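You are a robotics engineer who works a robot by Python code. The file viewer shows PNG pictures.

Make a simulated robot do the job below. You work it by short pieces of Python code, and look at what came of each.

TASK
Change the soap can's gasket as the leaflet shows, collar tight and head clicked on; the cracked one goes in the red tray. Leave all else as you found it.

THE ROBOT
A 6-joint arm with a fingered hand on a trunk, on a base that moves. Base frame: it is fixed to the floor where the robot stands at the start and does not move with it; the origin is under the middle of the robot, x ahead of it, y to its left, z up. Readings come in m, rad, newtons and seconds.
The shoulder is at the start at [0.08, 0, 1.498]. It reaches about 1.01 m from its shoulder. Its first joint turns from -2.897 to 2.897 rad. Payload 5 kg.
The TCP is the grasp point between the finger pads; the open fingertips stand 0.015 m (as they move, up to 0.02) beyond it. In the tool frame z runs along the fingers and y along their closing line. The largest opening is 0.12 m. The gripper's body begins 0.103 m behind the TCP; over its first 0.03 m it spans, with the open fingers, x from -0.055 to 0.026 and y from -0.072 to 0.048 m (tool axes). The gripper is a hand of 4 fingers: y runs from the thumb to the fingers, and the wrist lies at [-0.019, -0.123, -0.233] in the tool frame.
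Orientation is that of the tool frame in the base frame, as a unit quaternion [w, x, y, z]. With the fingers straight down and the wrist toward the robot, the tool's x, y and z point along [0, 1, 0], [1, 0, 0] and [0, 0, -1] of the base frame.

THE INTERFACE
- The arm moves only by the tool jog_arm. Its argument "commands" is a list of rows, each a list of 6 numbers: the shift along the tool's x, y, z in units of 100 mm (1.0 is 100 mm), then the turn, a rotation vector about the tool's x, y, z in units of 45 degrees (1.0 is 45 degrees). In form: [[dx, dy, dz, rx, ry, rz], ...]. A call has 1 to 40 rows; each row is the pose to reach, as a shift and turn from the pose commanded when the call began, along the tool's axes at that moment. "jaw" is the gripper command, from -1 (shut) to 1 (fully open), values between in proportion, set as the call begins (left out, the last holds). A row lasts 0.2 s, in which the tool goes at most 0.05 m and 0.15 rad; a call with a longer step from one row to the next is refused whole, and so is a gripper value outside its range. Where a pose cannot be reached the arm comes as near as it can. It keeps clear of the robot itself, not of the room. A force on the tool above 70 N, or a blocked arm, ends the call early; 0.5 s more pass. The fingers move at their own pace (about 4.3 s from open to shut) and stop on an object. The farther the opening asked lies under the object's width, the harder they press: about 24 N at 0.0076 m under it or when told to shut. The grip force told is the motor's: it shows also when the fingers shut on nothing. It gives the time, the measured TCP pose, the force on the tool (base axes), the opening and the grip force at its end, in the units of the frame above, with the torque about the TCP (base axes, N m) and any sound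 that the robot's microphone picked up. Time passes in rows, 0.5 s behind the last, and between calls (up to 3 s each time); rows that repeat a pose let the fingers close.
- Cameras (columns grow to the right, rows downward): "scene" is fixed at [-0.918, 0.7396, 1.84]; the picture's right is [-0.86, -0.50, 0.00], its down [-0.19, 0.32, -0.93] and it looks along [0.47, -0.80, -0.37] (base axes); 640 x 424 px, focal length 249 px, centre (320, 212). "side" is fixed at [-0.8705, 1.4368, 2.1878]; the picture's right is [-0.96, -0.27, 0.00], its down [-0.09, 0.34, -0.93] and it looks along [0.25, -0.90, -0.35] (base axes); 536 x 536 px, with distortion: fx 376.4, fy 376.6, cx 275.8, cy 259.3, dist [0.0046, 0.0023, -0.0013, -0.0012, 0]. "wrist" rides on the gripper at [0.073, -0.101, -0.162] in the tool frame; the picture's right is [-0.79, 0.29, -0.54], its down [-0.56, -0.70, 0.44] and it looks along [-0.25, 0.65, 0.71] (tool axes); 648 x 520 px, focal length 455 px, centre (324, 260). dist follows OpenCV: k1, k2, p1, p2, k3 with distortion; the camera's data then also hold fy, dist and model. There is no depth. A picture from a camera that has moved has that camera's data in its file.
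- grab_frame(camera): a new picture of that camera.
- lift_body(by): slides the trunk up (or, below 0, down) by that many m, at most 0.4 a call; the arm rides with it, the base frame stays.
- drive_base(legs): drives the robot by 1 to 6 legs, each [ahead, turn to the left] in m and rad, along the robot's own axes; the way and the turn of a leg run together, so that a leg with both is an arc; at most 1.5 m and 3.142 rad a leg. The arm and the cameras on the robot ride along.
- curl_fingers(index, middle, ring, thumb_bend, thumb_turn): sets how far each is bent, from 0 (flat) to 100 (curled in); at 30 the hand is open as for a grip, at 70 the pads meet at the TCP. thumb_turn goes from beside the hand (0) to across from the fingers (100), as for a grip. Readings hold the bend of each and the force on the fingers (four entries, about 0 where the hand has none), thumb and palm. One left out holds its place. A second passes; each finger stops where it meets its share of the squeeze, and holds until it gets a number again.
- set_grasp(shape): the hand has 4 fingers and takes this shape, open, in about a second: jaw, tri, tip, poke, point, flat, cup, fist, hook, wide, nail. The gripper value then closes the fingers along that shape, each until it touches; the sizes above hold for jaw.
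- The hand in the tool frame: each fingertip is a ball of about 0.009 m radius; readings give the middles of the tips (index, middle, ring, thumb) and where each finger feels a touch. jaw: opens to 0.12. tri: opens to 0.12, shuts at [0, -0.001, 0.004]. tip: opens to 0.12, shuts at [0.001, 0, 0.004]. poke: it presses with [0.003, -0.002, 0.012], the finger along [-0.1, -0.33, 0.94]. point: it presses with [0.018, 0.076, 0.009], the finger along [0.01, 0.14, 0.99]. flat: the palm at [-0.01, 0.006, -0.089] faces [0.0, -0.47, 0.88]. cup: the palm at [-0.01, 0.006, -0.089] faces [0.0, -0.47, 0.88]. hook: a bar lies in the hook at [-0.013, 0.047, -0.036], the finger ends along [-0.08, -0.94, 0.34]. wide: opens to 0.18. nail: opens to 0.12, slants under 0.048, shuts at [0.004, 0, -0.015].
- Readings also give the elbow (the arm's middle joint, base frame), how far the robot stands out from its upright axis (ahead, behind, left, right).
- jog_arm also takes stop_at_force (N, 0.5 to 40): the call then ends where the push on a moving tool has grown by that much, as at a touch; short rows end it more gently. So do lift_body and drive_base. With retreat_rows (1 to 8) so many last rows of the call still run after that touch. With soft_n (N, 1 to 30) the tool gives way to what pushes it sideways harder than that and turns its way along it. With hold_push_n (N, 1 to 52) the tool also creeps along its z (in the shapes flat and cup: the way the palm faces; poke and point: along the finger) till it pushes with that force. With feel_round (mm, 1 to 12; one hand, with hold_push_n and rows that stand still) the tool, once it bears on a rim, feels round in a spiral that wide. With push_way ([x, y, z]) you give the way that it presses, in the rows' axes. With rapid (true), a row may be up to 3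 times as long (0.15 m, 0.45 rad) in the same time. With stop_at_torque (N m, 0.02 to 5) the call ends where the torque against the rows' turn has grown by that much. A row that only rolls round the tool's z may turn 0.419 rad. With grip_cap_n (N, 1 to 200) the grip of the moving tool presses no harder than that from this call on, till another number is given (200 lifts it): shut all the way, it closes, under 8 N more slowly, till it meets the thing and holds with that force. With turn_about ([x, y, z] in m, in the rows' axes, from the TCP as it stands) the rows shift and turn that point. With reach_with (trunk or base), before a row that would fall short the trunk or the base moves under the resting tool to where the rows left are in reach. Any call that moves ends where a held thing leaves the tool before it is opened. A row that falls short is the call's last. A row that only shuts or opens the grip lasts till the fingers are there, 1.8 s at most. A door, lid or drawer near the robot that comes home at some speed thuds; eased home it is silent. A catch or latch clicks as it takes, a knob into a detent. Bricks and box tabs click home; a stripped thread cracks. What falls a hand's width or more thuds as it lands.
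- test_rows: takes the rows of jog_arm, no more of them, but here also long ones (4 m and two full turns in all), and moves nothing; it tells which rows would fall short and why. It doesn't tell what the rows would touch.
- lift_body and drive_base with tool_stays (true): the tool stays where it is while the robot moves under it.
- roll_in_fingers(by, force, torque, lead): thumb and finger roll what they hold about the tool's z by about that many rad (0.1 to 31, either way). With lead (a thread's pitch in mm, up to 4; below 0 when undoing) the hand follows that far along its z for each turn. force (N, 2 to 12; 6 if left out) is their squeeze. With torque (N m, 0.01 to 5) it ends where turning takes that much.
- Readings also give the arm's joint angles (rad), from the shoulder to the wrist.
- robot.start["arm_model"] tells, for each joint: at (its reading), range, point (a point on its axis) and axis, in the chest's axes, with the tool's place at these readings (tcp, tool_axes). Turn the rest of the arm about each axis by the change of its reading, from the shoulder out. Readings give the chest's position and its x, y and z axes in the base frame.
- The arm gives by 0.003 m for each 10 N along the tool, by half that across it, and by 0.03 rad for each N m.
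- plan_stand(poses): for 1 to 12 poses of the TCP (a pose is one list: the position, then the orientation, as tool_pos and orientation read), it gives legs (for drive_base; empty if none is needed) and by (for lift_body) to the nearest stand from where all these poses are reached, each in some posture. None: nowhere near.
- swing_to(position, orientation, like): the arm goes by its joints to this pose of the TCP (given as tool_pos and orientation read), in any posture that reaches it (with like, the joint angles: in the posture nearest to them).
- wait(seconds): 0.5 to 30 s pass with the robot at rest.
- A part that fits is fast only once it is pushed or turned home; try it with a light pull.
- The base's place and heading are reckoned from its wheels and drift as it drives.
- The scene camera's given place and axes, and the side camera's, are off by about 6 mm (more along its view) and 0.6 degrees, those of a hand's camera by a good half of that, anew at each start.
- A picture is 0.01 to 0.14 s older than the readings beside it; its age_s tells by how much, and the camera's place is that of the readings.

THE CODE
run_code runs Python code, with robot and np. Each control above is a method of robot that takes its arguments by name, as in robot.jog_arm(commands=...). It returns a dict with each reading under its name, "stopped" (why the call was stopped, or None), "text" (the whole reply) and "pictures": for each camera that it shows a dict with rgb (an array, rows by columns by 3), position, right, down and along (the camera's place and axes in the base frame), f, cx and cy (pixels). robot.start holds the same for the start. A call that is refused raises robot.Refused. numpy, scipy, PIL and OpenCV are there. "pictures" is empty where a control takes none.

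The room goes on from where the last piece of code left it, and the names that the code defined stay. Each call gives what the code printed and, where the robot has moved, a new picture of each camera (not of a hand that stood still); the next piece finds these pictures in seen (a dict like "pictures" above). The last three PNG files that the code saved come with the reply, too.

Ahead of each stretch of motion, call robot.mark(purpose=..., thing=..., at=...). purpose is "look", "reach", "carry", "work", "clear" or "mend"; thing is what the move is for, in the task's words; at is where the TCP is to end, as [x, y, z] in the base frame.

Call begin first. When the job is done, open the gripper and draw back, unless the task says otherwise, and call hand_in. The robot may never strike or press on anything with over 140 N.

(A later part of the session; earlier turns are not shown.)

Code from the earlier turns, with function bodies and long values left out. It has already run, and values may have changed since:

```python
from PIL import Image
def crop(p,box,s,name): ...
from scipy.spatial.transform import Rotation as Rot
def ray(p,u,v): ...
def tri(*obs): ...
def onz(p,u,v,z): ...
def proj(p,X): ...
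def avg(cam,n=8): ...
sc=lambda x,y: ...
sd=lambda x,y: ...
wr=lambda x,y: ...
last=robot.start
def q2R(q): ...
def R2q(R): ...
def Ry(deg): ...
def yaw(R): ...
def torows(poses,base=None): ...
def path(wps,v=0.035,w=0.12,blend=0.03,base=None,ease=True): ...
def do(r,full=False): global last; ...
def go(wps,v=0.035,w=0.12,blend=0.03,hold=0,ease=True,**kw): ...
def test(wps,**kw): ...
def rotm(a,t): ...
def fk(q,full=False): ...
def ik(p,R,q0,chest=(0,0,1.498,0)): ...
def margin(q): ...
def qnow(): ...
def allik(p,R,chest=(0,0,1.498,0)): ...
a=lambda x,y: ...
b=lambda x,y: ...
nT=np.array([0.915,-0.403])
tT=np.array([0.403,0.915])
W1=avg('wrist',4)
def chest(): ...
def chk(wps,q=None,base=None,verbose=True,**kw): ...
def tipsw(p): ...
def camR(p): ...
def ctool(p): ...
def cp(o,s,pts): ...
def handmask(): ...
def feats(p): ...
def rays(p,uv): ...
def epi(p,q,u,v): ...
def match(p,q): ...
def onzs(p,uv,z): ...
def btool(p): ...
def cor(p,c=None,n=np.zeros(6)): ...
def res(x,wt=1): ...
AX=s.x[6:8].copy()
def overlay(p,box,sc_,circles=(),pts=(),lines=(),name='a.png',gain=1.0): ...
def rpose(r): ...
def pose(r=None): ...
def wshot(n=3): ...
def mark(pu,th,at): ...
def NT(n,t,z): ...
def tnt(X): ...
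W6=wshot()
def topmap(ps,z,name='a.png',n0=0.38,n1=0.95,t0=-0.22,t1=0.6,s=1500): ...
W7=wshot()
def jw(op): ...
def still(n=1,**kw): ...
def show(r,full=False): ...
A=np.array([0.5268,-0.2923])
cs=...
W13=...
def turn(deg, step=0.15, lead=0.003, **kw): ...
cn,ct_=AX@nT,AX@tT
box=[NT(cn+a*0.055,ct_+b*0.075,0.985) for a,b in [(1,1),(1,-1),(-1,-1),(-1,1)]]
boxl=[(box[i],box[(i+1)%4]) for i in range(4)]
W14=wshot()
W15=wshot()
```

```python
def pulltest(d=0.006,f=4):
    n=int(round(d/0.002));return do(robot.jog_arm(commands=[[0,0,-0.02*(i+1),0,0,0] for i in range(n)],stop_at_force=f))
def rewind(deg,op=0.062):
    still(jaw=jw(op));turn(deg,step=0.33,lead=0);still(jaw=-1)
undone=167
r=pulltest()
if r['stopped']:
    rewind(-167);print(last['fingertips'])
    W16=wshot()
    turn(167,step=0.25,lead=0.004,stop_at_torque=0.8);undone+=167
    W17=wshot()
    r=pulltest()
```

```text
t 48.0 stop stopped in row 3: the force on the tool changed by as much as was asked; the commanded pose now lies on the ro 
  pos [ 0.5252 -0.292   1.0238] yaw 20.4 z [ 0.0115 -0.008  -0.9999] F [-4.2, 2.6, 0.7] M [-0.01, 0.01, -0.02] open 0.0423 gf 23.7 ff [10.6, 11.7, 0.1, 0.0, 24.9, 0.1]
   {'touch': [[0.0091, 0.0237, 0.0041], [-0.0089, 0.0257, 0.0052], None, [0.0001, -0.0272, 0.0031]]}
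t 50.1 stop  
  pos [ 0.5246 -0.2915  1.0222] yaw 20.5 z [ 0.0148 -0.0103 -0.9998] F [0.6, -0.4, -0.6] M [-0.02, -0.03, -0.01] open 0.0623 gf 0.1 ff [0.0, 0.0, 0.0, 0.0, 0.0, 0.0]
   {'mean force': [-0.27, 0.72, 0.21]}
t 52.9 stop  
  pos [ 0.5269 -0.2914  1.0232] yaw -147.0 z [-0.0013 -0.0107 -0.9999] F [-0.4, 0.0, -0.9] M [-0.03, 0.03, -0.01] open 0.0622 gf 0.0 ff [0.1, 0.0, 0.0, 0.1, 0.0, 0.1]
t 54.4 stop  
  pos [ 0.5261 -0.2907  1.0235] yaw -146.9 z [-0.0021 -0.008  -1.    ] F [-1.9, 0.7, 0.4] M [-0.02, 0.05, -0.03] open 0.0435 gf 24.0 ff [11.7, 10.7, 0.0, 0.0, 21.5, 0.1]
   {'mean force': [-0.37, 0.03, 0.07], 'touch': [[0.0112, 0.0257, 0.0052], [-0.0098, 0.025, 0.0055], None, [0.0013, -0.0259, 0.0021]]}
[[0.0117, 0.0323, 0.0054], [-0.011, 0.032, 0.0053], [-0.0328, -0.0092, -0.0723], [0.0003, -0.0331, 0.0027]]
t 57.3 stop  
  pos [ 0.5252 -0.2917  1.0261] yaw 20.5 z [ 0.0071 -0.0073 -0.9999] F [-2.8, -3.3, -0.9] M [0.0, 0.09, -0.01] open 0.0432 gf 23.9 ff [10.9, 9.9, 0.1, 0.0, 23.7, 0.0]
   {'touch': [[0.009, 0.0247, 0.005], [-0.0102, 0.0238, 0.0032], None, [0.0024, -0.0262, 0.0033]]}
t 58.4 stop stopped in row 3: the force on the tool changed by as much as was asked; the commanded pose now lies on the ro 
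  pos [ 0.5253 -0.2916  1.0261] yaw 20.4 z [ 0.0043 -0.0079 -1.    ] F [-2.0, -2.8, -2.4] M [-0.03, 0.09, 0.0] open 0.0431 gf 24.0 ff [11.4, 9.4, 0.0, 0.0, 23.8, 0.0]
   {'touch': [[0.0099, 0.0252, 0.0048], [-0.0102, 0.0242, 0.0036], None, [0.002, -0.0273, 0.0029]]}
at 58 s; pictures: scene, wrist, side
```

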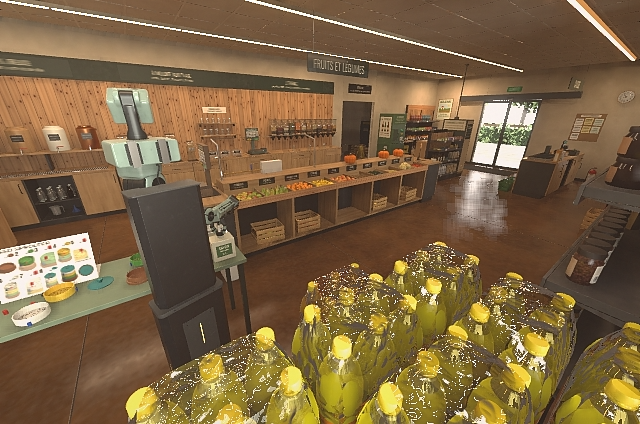

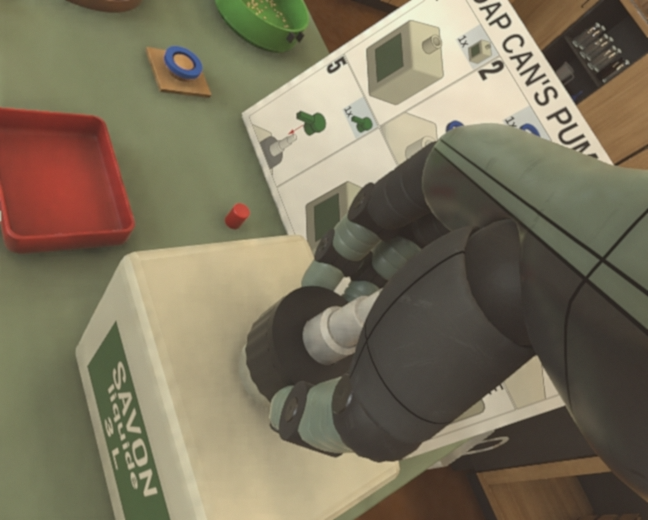

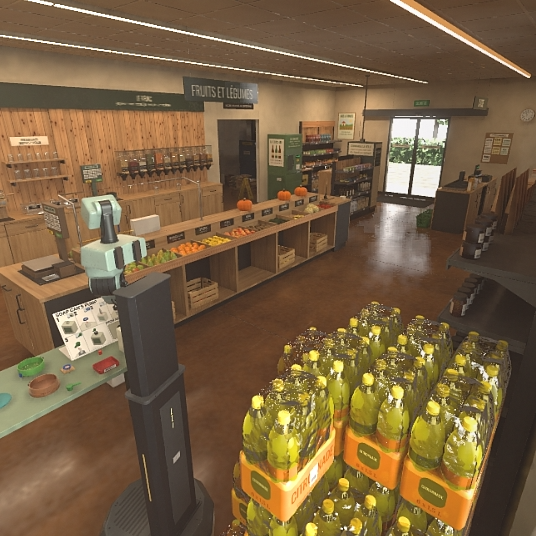

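```python
def rewind(deg,op=0.062,dp=(0,0,0),dz=(0,0)):
    still(jaw=jw(op))
    p,R=pose();a=np.radians(deg);n=int(np.ceil(abs(a)/0.33))
    ps=[(p,R*Rot.from_rotvec([0,0,-a*(i+1)/n])) for i in range(n)]
    if np.any(dp) or np.any(dz):
        ps.append((p+dp,Rot.from_rotvec(np.cross([0,0,-1],[dz[0],dz[1],0]))*ps[-1][1]))
    do(robot.jog_arm(commands=torows(ps)));still(jaw=-1)
rewind(-167,dp=(0.0007,-0.0003,0),dz=(-0.003,0.007));print(last['fingertips'])
W18=wshot()
turn(167,step=0.25,lead=0.004,stop_at_torque=0.8);undone+=167
W19=wshot()
r=pulltest()
```

```text
t 60.2 stop  
  pos [ 0.5268 -0.2921  1.0255] yaw 20.4 z [ 0.0043 -0.0079 -1.    ] F [0.6, 0.1, 0.4] M [-0.01, -0.02, 0.0] open 0.0618 gf 0.1 ff [0.0, 0.0, 0.0, 0.0, 0.0, 0.0]
   {'mean force': [-0.26, -0.8, -1.23]}
t 63.1 stop  
  pos [ 0.5261 -0.2907  1.0274] yaw -146.9 z [-0.0053  0.0029 -1.    ] F [0.0, -0.6, -0.2] M [0.01, -0.02, 0.01] open 0.0624 gf 0.0 ff [0.0, 0.0, 0.1, 0.2, 0.1, 0.0]
t 64.6 stop  
  pos [ 0.5264 -0.2923  1.0266] yaw -146.8 z [-0.007   0.0038 -1.    ] F [-0.3, -2.6, 0.6] M [-0.04, -0.02, -0.02] open 0.0438 gf 23.9 ff [11.4, 10.9, 0.0, 0.0, 20.7, 0.1]
   {'mean force': [-0.68, -0.5, 0.13], 'touch': [[0.0093, 0.0251, 0.0055], [-0.0101, 0.0259, 0.0044], None, [-0.0008, -0.0265, 0.0031]]}
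[[0.0109, 0.0305, 0.0049], [-0.0124, 0.0323, 0.0043], [-0.0322, -0.0081, -0.0702], [0.0, -0.0333, 0.003]]
t 67.5 stop  
  pos [ 0.527  -0.2922  1.0277] yaw 20.2 z [ 0.0049 -0.0034 -1.    ] F [-3.5, 2.1, -0.8] M [-0.06, 0.22, -0.02] open 0.0435 gf 24.2 ff [11.1, 9.4, 0.0, 0.1, 24.0, 0.0]
   {'touch': [[0.0099, 0.0236, 0.004], [-0.0105, 0.0245, 0.0033], None, [0.001, -0.0265, 0.003]]}
t 68.6 stop stopped in row 3: the force on the tool changed by as much as was asked; the commanded pose now lies on the ro 
  pos [ 0.5267 -0.2921  1.0278] yaw 20.1 z [ 0.0028  0.0005 -1.    ] F [-5.4, 3.8, -1.7] M [-0.04, 0.12, -0.06] open 0.0428 gf 24.0 ff [10.2, 9.4, 0.1, 0.0, 23.1, 0.1]
   {'touch': [[0.0099, 0.024, 0.0047], [-0.0093, 0.024, 0.004], None, [-0.0006, -0.0271, 0.0031]]}
at 69 s; pictures: scene, wrist, side
```

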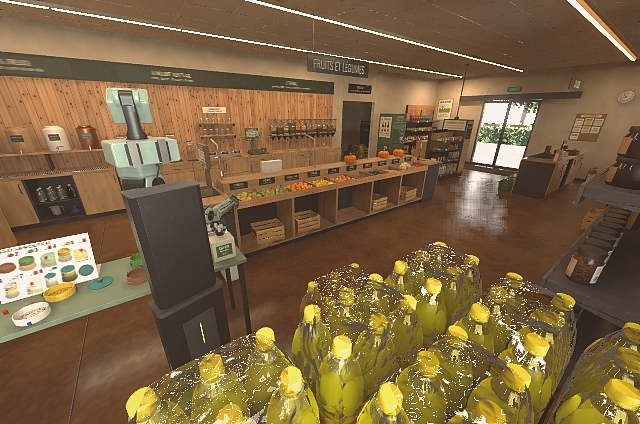

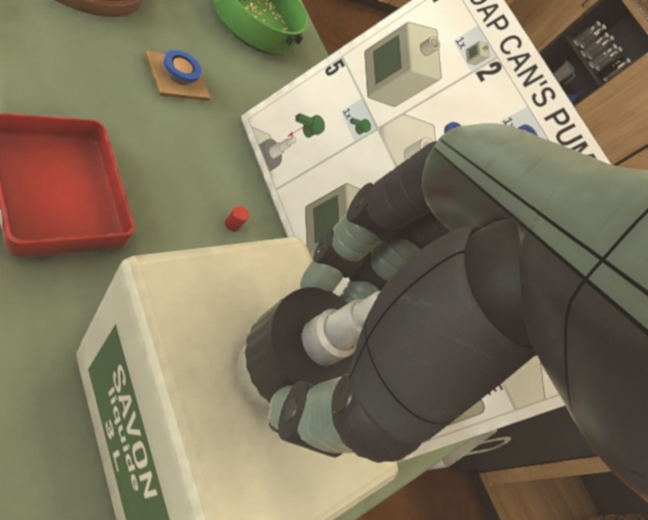

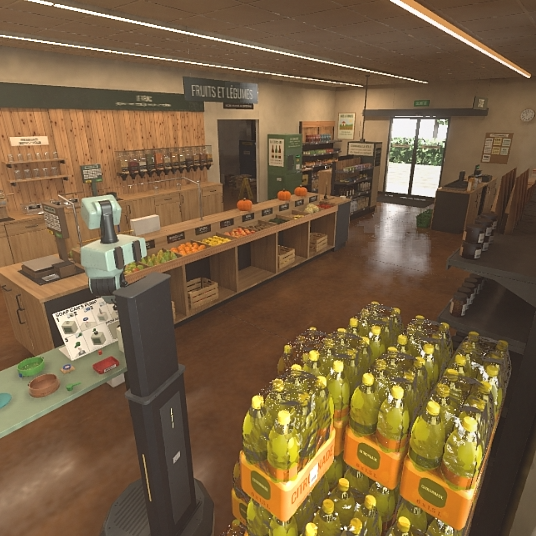

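```python
rewind(-167);print(last['fingertips'])
W20=wshot()
turn(160,step=0.25,lead=0.004,stop_at_torque=0.8);undone+=160
W21=wshot();ztest=pose()[0][2]
r=pulltest(0.008,6)
W22=wshot()
ims=[np.array(Image.fromarray(p['rgb']).crop((230,270,390,420)).resize((480,450),Image.BICUBIC)) for p in (W13,W16,W18,W20,W21,W22)]
Image.fromarray(np.clip(np.vstack([np.hstack(ims[:3]),np.hstack(ims[3:])])*1.3,0,255).astype(np.uint8)).save('a.png')
```

```text
t 70.4 stop  
  pos [ 0.5268 -0.2924  1.0278] yaw 20.1 z [ 0.0028  0.0005 -1.    ] F [0.2, 0.5, 1.0] M [-0.02, 0.04, 0.0] open 0.0621 gf 0.0 ff [0.1, 0.1, 0.0, 0.1, 0.0, 0.1]
   {'mean force': [-1.13, 1.06, -0.25]}
t 73.2 stop  
  pos [ 0.5275 -0.2911  1.028 ] yaw -146.8 z [-0.0037 -0.0026 -1.    ] F [-0.2, -0.2, 0.2] M [-0.01, -0.01, 0.0] open 0.0627 gf 0.0 ff [0.1, 0.0, 0.0, 0.1, 0.0, 0.1]
t 74.7 stop  
  pos [ 0.5273 -0.2911  1.0282] yaw -146.7 z [-0.0045  0.0001 -1.    ] F [-0.8, -0.6, 0.2] M [-0.01, 0.01, -0.01] open 0.0447 gf 23.7 ff [11.9, 11.0, 0.0, 0.0, 22.0, 0.1]
   {'mean force': [-0.4, -0.16, -0.08], 'touch': [[0.0094, 0.0263, 0.0035], [-0.0091, 0.0273, 0.004], None, [0.0009, -0.025, 0.0037]]}
[[0.0107, 0.0323, 0.0054], [-0.0107, 0.0336, 0.0041], [-0.033, -0.0074, -0.0712], [0.0004, -0.0319, 0.0026]]
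t 77.5 stop  
  pos [ 0.5271 -0.2927  1.0318] yaw 13.2 z [ 0.0003 -0.0028 -1.    ] F [-6.3, 3.7, 1.5] M [0.01, 0.13, -0.02] open 0.0423 gf 24.0 ff [11.1, 8.3, 0.0, 0.0, 24.7, 0.0]
   {'touch': [[0.0102, 0.0249, 0.004], [-0.0087, 0.0238, 0.0033], None, [0.0027, -0.0273, 0.004]]}
t 78.7 stop stopped in row 3: the force on the tool changed by as much as was asked; the commanded pose now lies on the ro 
  pos [ 0.5258 -0.2918  1.0315] yaw 13.2 z [ 0.0006 -0.0056 -1.    ] F [-2.2, 4.4, -0.7] M [0.0, 0.03, -0.04] open 0.042 gf 24.0 ff [11.7, 10.1, 0.0, 0.0, 23.7, 0.0]
   {'touch': [[0.0111, 0.0254, 0.0037], [-0.0096, 0.0254, 0.0056], None, [0.0003, -0.0267, 0.0041]]}
at 79 s; pictures: scene, wrist, side, a.png
```

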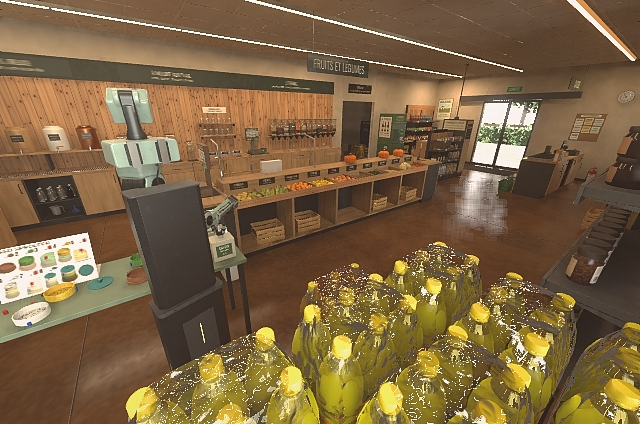

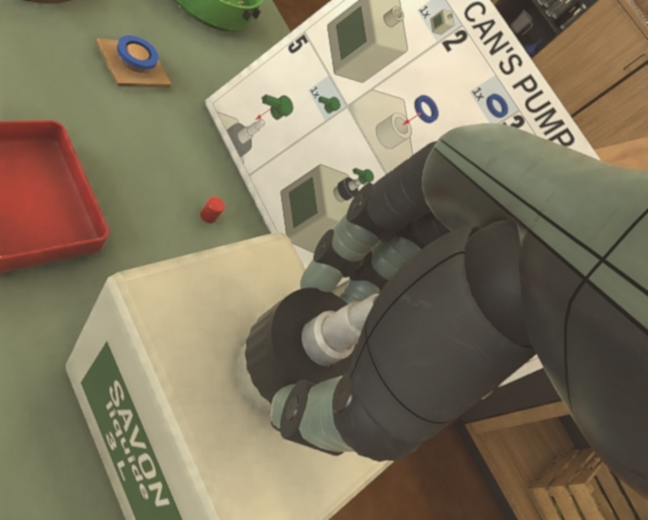

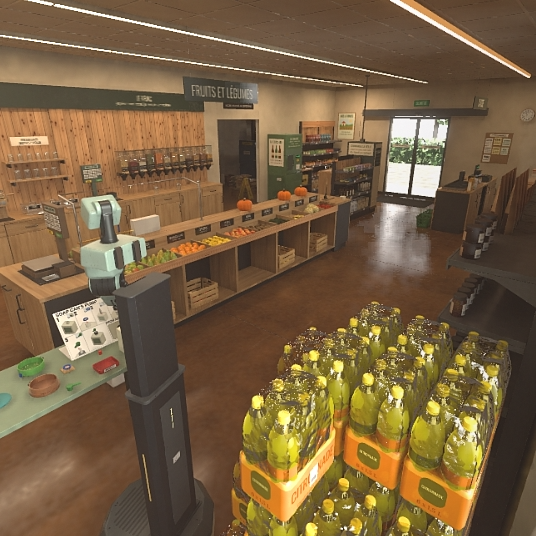

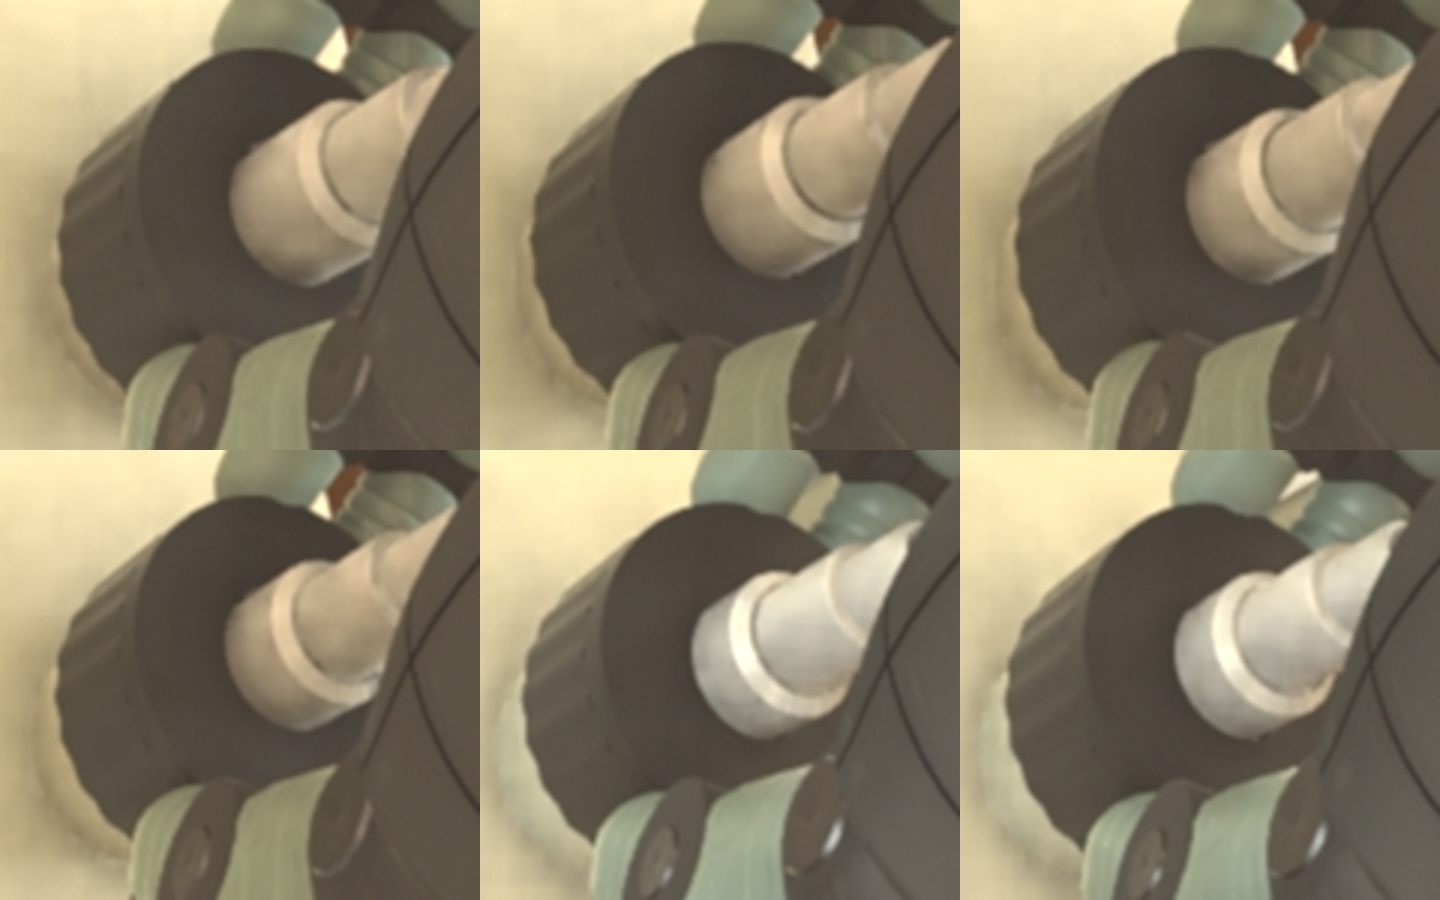

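```python
rewind(-160,dp=(-0.0006,0.0002,0),dz=(0.001,0.003));print(last['fingertips'])
W23=wshot()
turn(130,step=0.25,lead=0.004,stop_at_torque=0.8);undone+=130
W24=wshot();ztest=pose()[0][2]
r=pulltest(0.008,6)
W25=wshot()
ims=[np.array(Image.fromarray(p['rgb']).crop((230,270,390,420)).resize((480,450),Image.BICUBIC)) for p in (W23,W24,W25)]
Image.fromarray(np.clip(np.hstack(ims[:3])*1.3,0,255).astype(np.uint8)).save('a.png')
```

```text
t 81.0 stop  
  pos [ 0.5254 -0.292   1.0313] yaw 13.1 z [ 0.0022 -0.0069 -1.    ] F [-0.5, -0.6, -0.7] M [0.0, 0.04, 0.01] open 0.0621 gf 0.0 ff [0.1, 0.0, 0.0, 0.0, 0.0, 0.1]
   {'mean force': [-0.43, 0.98, 0.05]}
t 83.8 stop  
  pos [ 0.5281 -0.291   1.0326] yaw -147.0 z [-0.008   0.0021 -1.    ] F [-0.1, -0.3, -0.8] M [0.02, -0.01, -0.01] open 0.0617 gf 0.0 ff [0.0, 0.0, 0.0, 0.0, 0.0, 0.0]
t 85.3 stop  
  pos [ 0.5264 -0.2915  1.031 ] yaw -146.7 z [-0.008  0.002 -1.   ] F [-0.9, 0.1, 0.7] M [-0.01, 0.0, -0.01] open 0.045 gf 23.8 ff [10.2, 11.8, 0.0, 0.0, 22.5, 0.0]
   {'mean force': [-0.51, -0.37, -0.14], 'touch': [[0.0071, 0.0257, 0.0055], [-0.0107, 0.0268, 0.005], None, [-0.0001, -0.0251, 0.0035]]}
[[0.0112, 0.0318, 0.005], [-0.0124, 0.0317, 0.0039], [-0.0331, -0.0083, -0.0722], [-0.0004, -0.0336, 0.0031]]
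t 87.8 stop  
  pos [ 0.526  -0.2914  1.034 ] yaw -16.6 z [-0.002 -0.004 -1.   ] F [-3.2, 2.1, -0.2] M [0.04, 0.1, 0.0] open 0.0435 gf 23.5 ff [9.4, 10.7, 0.0, 0.0, 24.8, 0.1]
   {'touch': [[0.0079, 0.025, 0.0044], [-0.0105, 0.0257, 0.0048], None, [0.0006, -0.027, 0.0036]]}
t 89.0 stop  
  pos [ 0.5281 -0.291   1.0423] yaw -16.7 z [ 0.0012 -0.0016 -1.    ] F [0.1, -0.5, -0.2] M [-0.02, 0.01, 0.01] open 0.0435 gf 24.5 ff [10.3, 12.3, 0.0, 0.0, 23.0, 0.0]
   {'touch': [[0.0075, 0.0248, 0.0053], [-0.0096, 0.0252, 0.0052], None, [-0.0001, -0.0265, 0.0035]]}
at 89 s; pictures: scene, wrist, side, a.png
```

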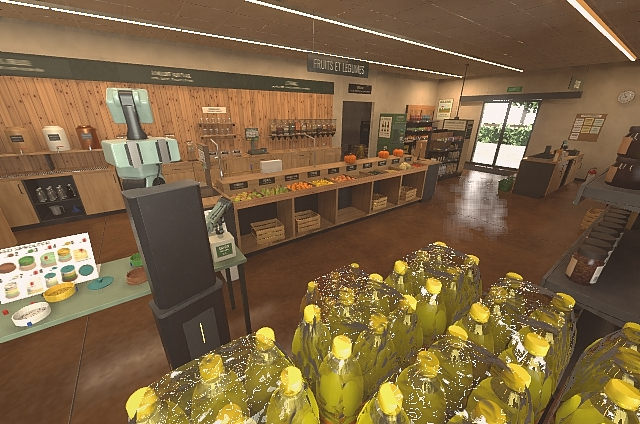

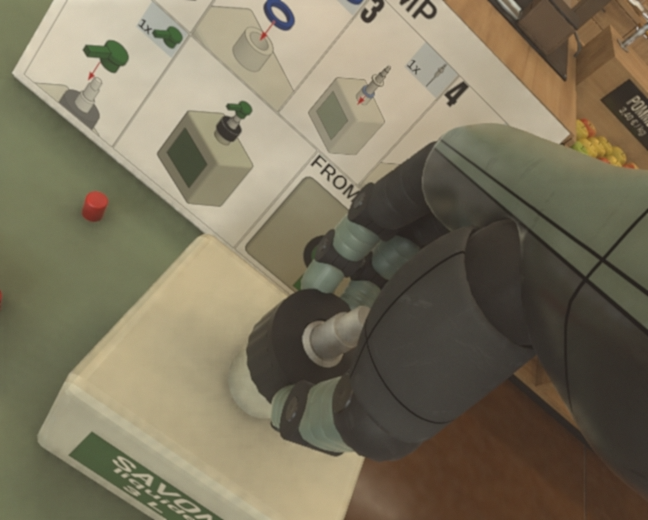

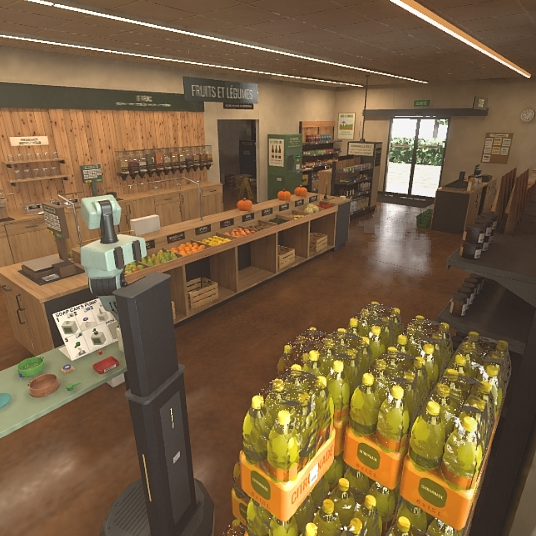

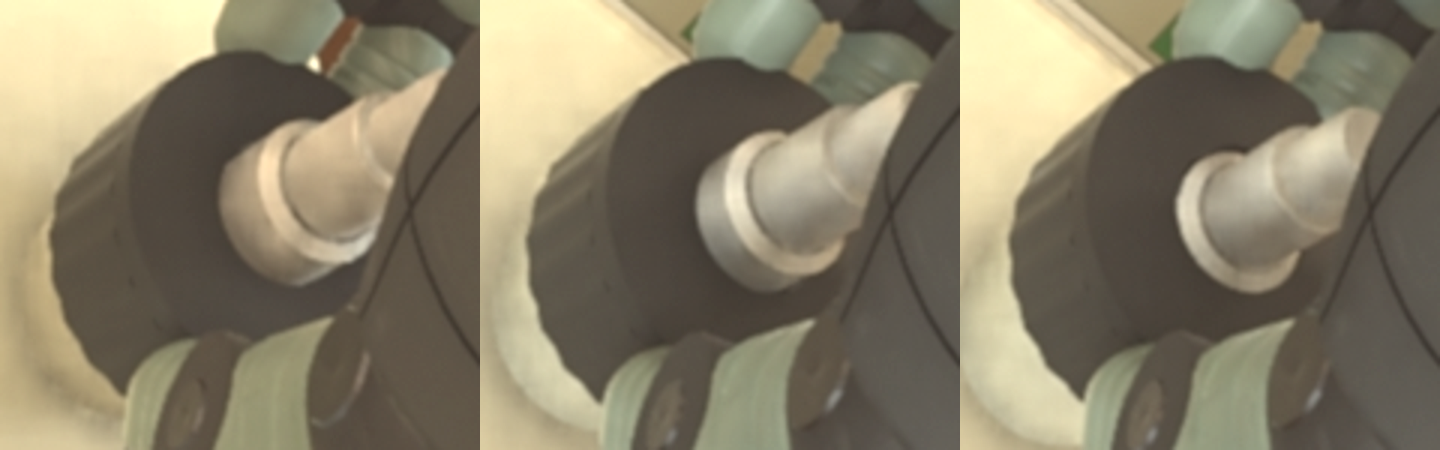

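```python
collarfree=pose()
p,R=pose()
mark('carry','collar',NT(0.675,0.195,0.846))
go([((p[0]-0.0005,p[1]-0.0003,1.12),R)],v=0.015)
W26=wshot()
topmap([W1,W6,W7,W15],0.825,name='b.png')
A=np.array([0.5270,-0.2918])
cs=[(*A,1.0255,0.02),(*A,1.046,0.011),(*A,1.064,0.008),(*A,1.078,0.005),(*A,0.985,0.02)]
overlay(W26,(170,300,340,460),6,cs,name='a.png')
```

```text
t 91.0 stop  
  pos [ 0.525  -0.2927  1.1193] yaw -16.8 z [-0.0052  0.0036 -1.    ] F [0.6, 0.3, -0.4] M [-0.01, 0.01, -0.03] open 0.0428 gf 23.6 ff [10.2, 11.9, 0.0, 0.0, 22.8, 0.1]
   {'touch': [[0.0078, 0.0266, 0.005], [-0.0107, 0.025, 0.0049], None, [-0.0009, -0.0268, 0.0048]]}
at 91 s; pictures: scene, wrist, side, b.png, a.png
```

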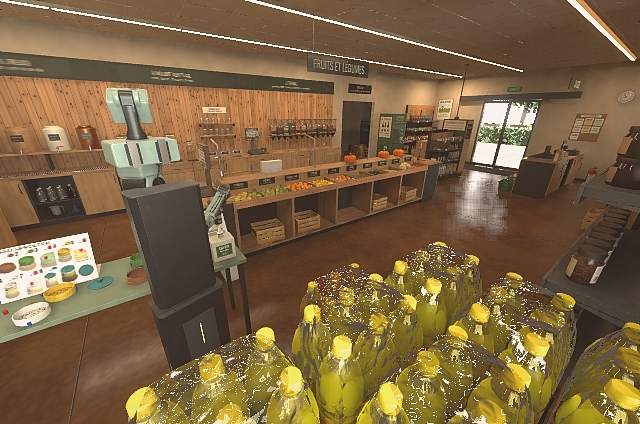

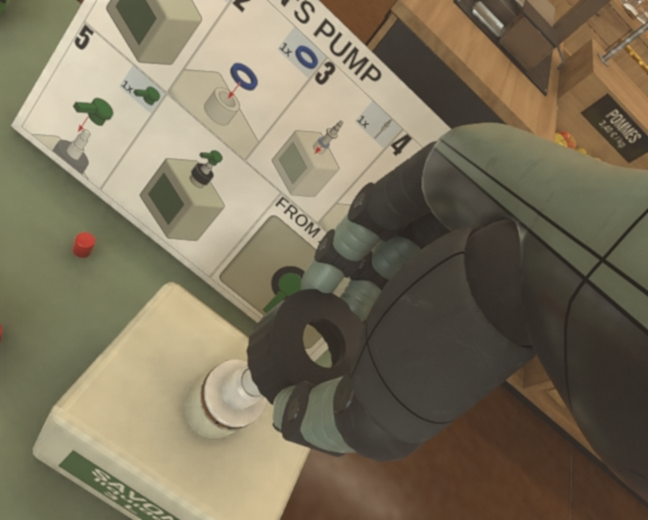

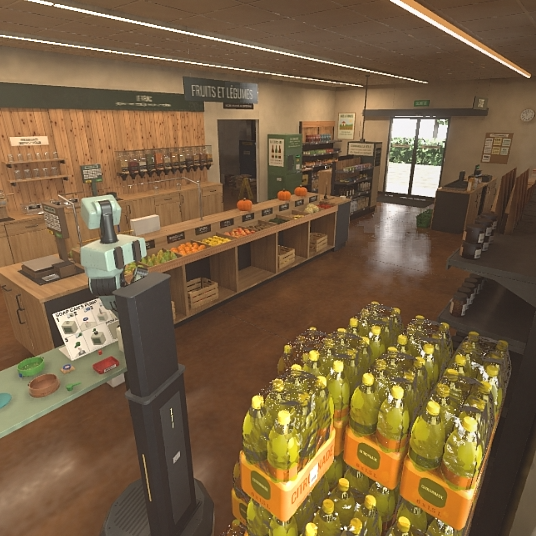

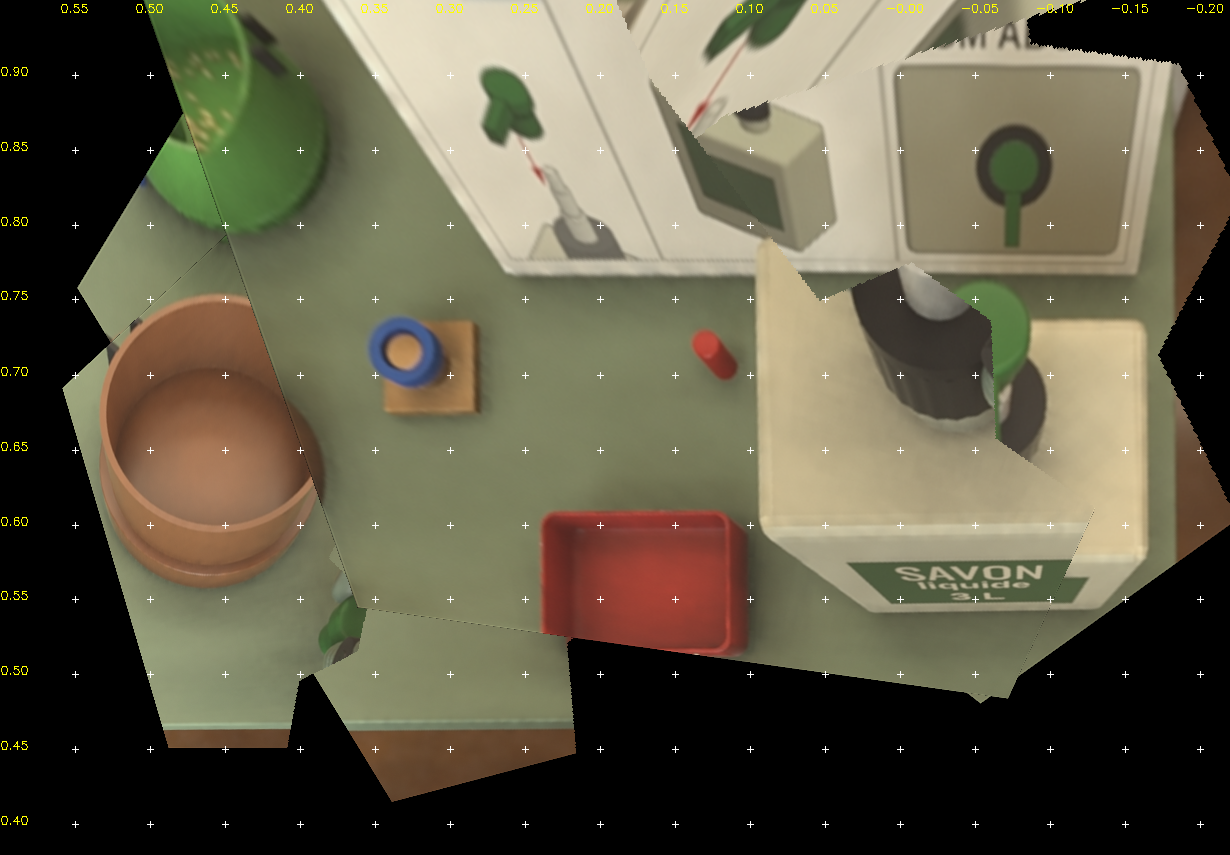

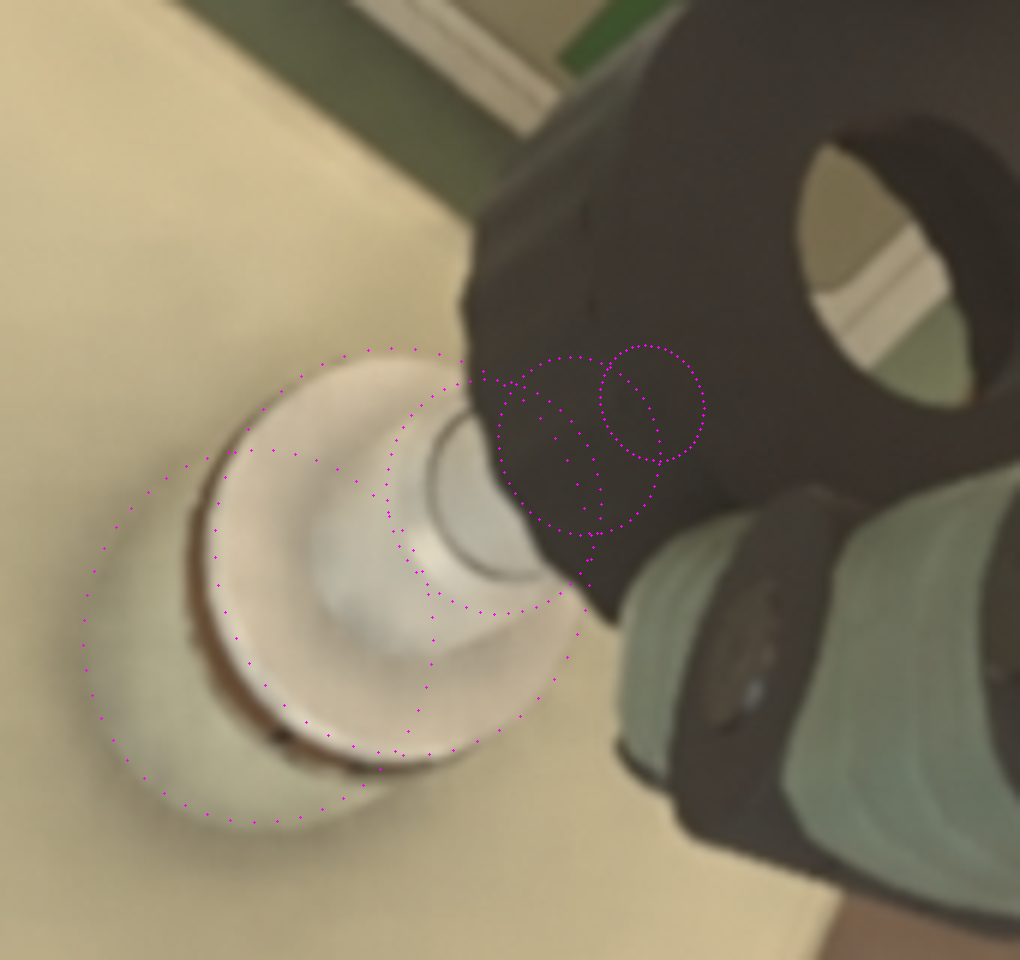

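```python
cpn=NT(0.685,0.185,0.846)
p,R=pose()
wps=[(NT(0.63,0.08,1.12),Ry(-20)),(cpn+[0,0,0.14],Ry(-24)),(cpn+[0,0,0.015],Ry(-24))]
m,_=chk(wps,blend=0.06)
if m>0.1:
    mark('carry','collar',cpn)
    go(wps,blend=0.06)
    W27=wshot()
    r=go([(cpn-[0,0,0.012],Ry(-24))],v=0.003,ease=False,stop_at_force=3)
    W28=wshot()
```

```text
rows 15 min margin 0.43 q end [ 0.523   0.4099  0.9626  0.2308 -0.7572 -0.3816]
t 94.4 stop  
  pos [ 0.7022 -0.1048  0.8617] yaw -23.8 z [ 0.0001  0.0072 -1.    ] F [-1.0, 0.0, 0.3] M [0.01, 0.02, 0.0] open 0.0428 gf 23.6 ff [10.5, 11.7, 0.0, 0.1, 22.7, 0.1]
   {'touch': [[0.0085, 0.026, 0.005], [-0.0094, 0.025, 0.0056], None, [0.0008, -0.0272, 0.0033]]}
t 96.4 stop stopped in row 7: the force on the tool changed by as much as was asked; the commanded pose now lies on the ro 
  pos [ 0.7036 -0.1071  0.847 ] yaw -23.9 z [ 0.0022 -0.0034 -1.    ] F [-0.1, -0.5, 0.3] M [-0.03, 0.04, 0.02] open 0.0428 gf 24.3 ff [10.6, 11.6, 0.0, 0.0, 22.4, 0.0]
   {'touch': [[0.0082, 0.0256, 0.0052], [-0.0096, 0.0251, 0.005], None, [0.0, -0.0267, 0.004]]}
at 96 s; pictures: scene, wrist, side
```

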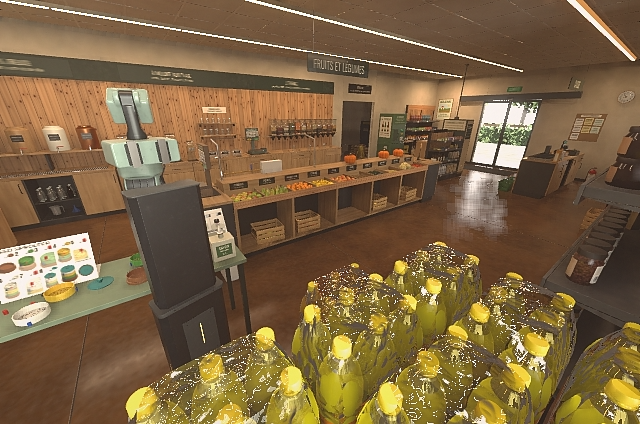

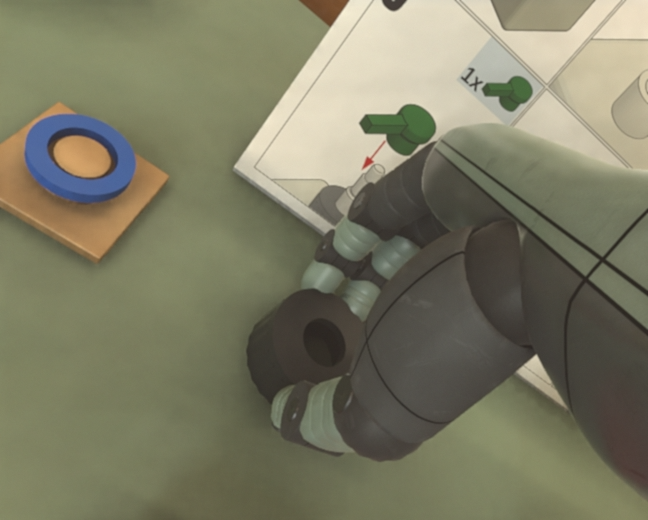

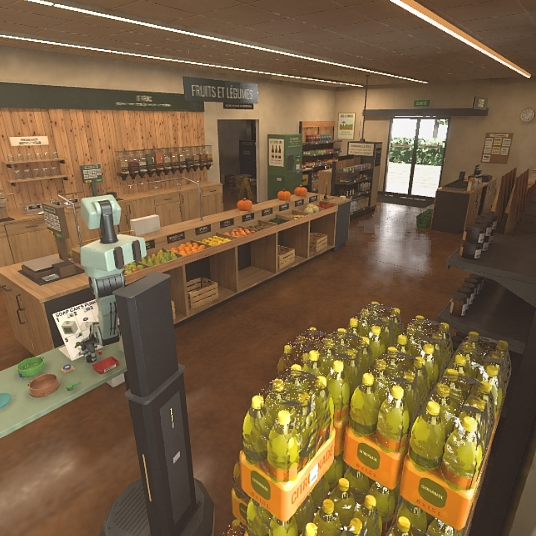

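```python
collarplace=pose()
mark('clear','collar',collarplace[0]+[0,0,0.08])
still(jaw=jw(0.066))
W29=wshot()
p,R=pose()
go([(p+[0,0,0.08],R)],v=0.025)
W30=wshot()
def RA(psi,al): return Ry(psi)*Rot.from_euler('y',-al,degrees=True)
al=52
for psi in (-70,-55,-40,-25,-10,5,20):
    out=[]
    for z in (1.04,1.15,1.27):
        s_=[q for q in allik((*A,z),RA(psi,al),chest()) if q[4]<0 and abs(q[3])<1.6]
        out.append((np.round(s_[0],2).tolist(),round(float(margin(s_[0]).min()),2)) if s_ else None)
    print(psi,out)
for psi in (-124,-114,-104,-90):
    print(psi,[(np.round(q,2).tolist(),round(float(margin(q).min()),2)) for q in allik(NT(0.53,0.28,0.85),RA(psi,al-84.5),chest())])
```

```text
t 97.8 stop  
  pos [ 0.7034 -0.1066  0.8465] yaw -23.8 z [ 0.0066 -0.0028 -1.    ] F [0.0, 0.1, 0.6] M [0.0, 0.01, 0.0] open 0.065 gf 0.1 ff [0.1, 0.0, 0.0, 0.0, 0.0, 0.1]
   {'mean force': [-0.03, -0.26, 0.45]}
t 99.4 stop  
  pos [ 0.7031 -0.1075  0.926 ] yaw -23.8 z [ 0.0066 -0.0028 -1.    ] F [-0.3, 0.4, -0.6] M [-0.01, -0.01, -0.02] open 0.0653 gf 0.1 ff [0.0, 0.0, 0.0, 0.1, 0.0, 0.0]
-70 [([0.51, 0.6, 0.95, -1.05, -1.38, 0.35], 0.63), ([0.51, 0.61, 1.26, -1.02, -1.54, 0.08], 0.47), ([0.51, 0.71, 1.44, -1.03, -1.69, -0.16], 0.32)]
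-55 [([0.53, 0.43, 1.24, -0.97, -1.2, 0.09], 0.81), ([0.53, 0.47, 1.5, -0.9, -1.38, -0.16], 0.63), ([0.53, 0.6, 1.66, -0.87, -1.57, -0.39], 0.44)]
-40 [([0.58, 0.3, 1.44, -0.8, -1.0, -0.19], 1.0), ([0.58, 0.36, 1.68, -0.69, -1.23, -0.42], 0.78), ([0.58, 0.5, 1.85, -0.65, -1.47, -0.61], 0.54)]
-25 [([0.67, 0.21, 1.57, -0.5, -0.83, -0.56], 0.99), ([0.67, 0.27, 1.81, -0.41, -1.1, -0.72], 0.75), ([0.67, 0.43, 1.97, -0.37, -1.4, -0.85], 0.59)]
-10 [([0.78, 0.16, 1.64, -0.05, -0.74, -1.07], 0.93), ([0.78, 0.23, 1.88, -0.04, -1.05, -1.09], 0.69), ([0.78, 0.39, 2.04, -0.04, -1.38, -1.1], 0.53)]
5 [([0.91, 0.16, 1.64, 0.42, -0.81, -1.6], 0.93), ([0.91, 0.23, 1.87, 0.34, -1.1, -1.46], 0.69), ([0.91, 0.39, 2.04, 0.3, -1.41, -1.36], 0.53)]
20 [([1.02, 0.21, 1.57, 0.75, -1.0, -2.0], 1.0), ([1.02, 0.28, 1.81, 0.65, -1.23, -1.78], 0.76), ([1.02, 0.43, 1.97, 0.61, -1.49, -1.59], 0.51)]
-124 [([-0.07, 0.04, 1.3, -0.86, -1.33, 2.48], 0.52), ([-0.07, 0.04, 1.3, 2.29, 1.33, -0.66], 0.58)]
-114 [([-0.03, -0.04, 1.39, -0.86, -1.18, 2.33], 0.67), ([-0.03, -0.04, 1.39, 2.28, 1.18, -0.81], 0.58)]
-104 [([0.03, -0.1, 1.45, -0.83, -1.01, 2.16], 0.84), ([0.03, -0.1, 1.45, 2.31, 1.01, -0.98], 0.55)]
-90 [([0.15, -0.16, 1.51, -0.7, -0.76, 1.83], 0.99), ([0.15, -0.16, 1.51, 2.44, 0.76, -1.32], 0.42)]
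at 99 s; pictures: scene, wrist, side
```

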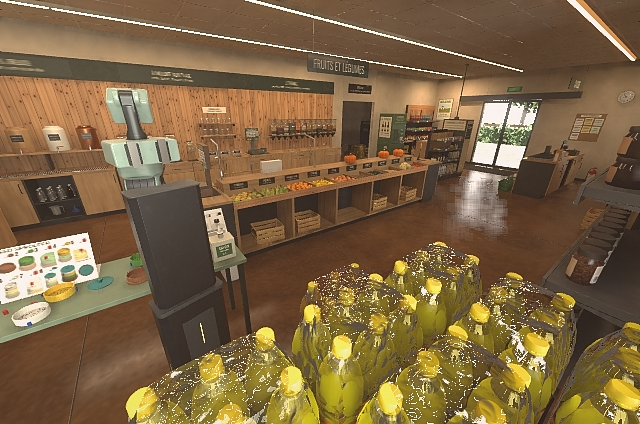

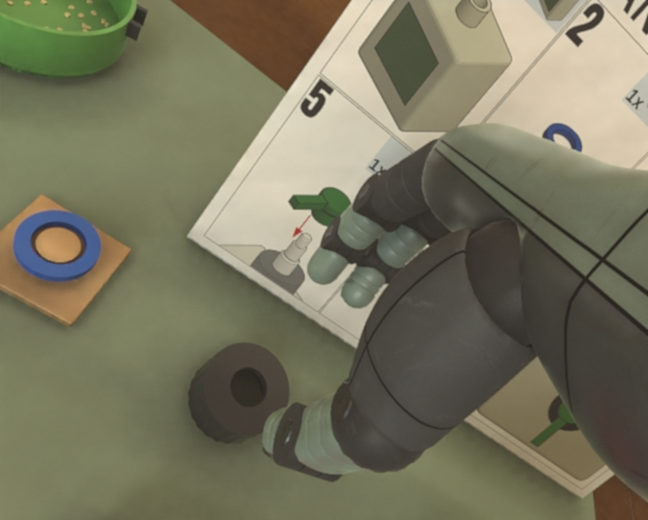

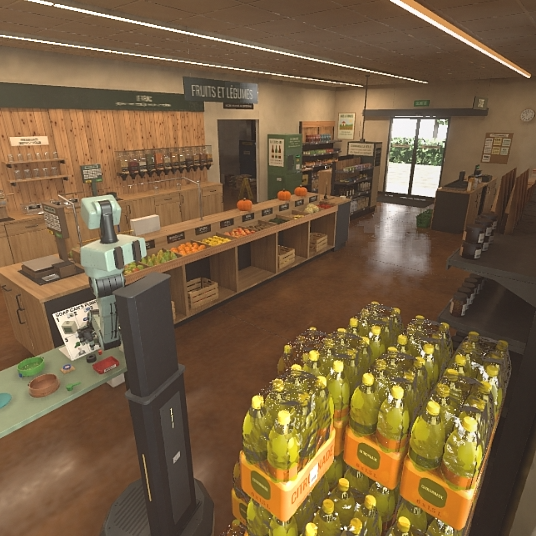

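```python
Rg=RA(-50,al)
pin=np.array([0.001,0,0.004])
G=np.r_[A,1.039]-Rg.apply(pin)
pre=G-Rg.apply([0,0,0.07])
wps=[(NT(0.66,0.15,1.05),RA(-35,20)),(pre,Rg)]
m,_=chk(wps)
if m>0.1:
    mark('reach','pump',G)
    do(robot.set_grasp(shape='tip'));print(last['fingertips'],last['bend'])
    go(wps,jaw=jw(0.046),blend=0.05);print(last['fingertips'],last['bend'])
    W31=wshot()
    cs=[(*A,1.0245,0.02),(*A,1.0215,0.02),(*A,1.0155,0.02),(*A,1.046,0.011),(*A,1.064,0.008),(*A,1.078,0.005),(*A,0.985,0.02)]
    overlay(W31,(150,260,400,480),4.5,cs,name='a.png')
```

```text
rows 11 min margin 0.69 q end [ 0.439   0.4266  1.3804 -0.9293 -1.2843 -0.0236]
t 100.3 stop  
  pos [ 0.7033 -0.1076  0.9259] yaw -23.8 z [ 0.0066 -0.0028 -1.    ] F [-0.5, -0.4, 0.1] M [0.02, 0.02, -0.04] open 0.1116 gf 0.0 ff [0.0, 0.0, 0.1, 0.0, 0.0, 0.0]
[[0.0004, 0.065, 0.0039], [-0.0119, -0.0051, -0.0517], [-0.0327, -0.0077, -0.0655], [0.0011, -0.0699, 0.0029]] [31.0, 91.0, 95.0, 30.0, 97.0]
t 103.0 stop  
  pos [ 0.5715 -0.2532  1.0861] yaw -50.1 z [-0.6055 -0.5031 -0.6167] F [0.3, 0.1, -0.1] M [0.02, 0.0, -0.01] open 0.047 gf 0.1 ff [0.0, 0.0, 0.0, 0.1, 0.0, 0.0]
[[-0.0002, 0.0322, 0.0042], [-0.011, -0.004, -0.0556], [-0.0331, -0.0078, -0.0647], [-0.0004, -0.034, 0.0034]] [54.0, 93.0, 95.0, 55.0, 100.0]
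at 103 s; pictures: scene, wrist, side, a.png
```

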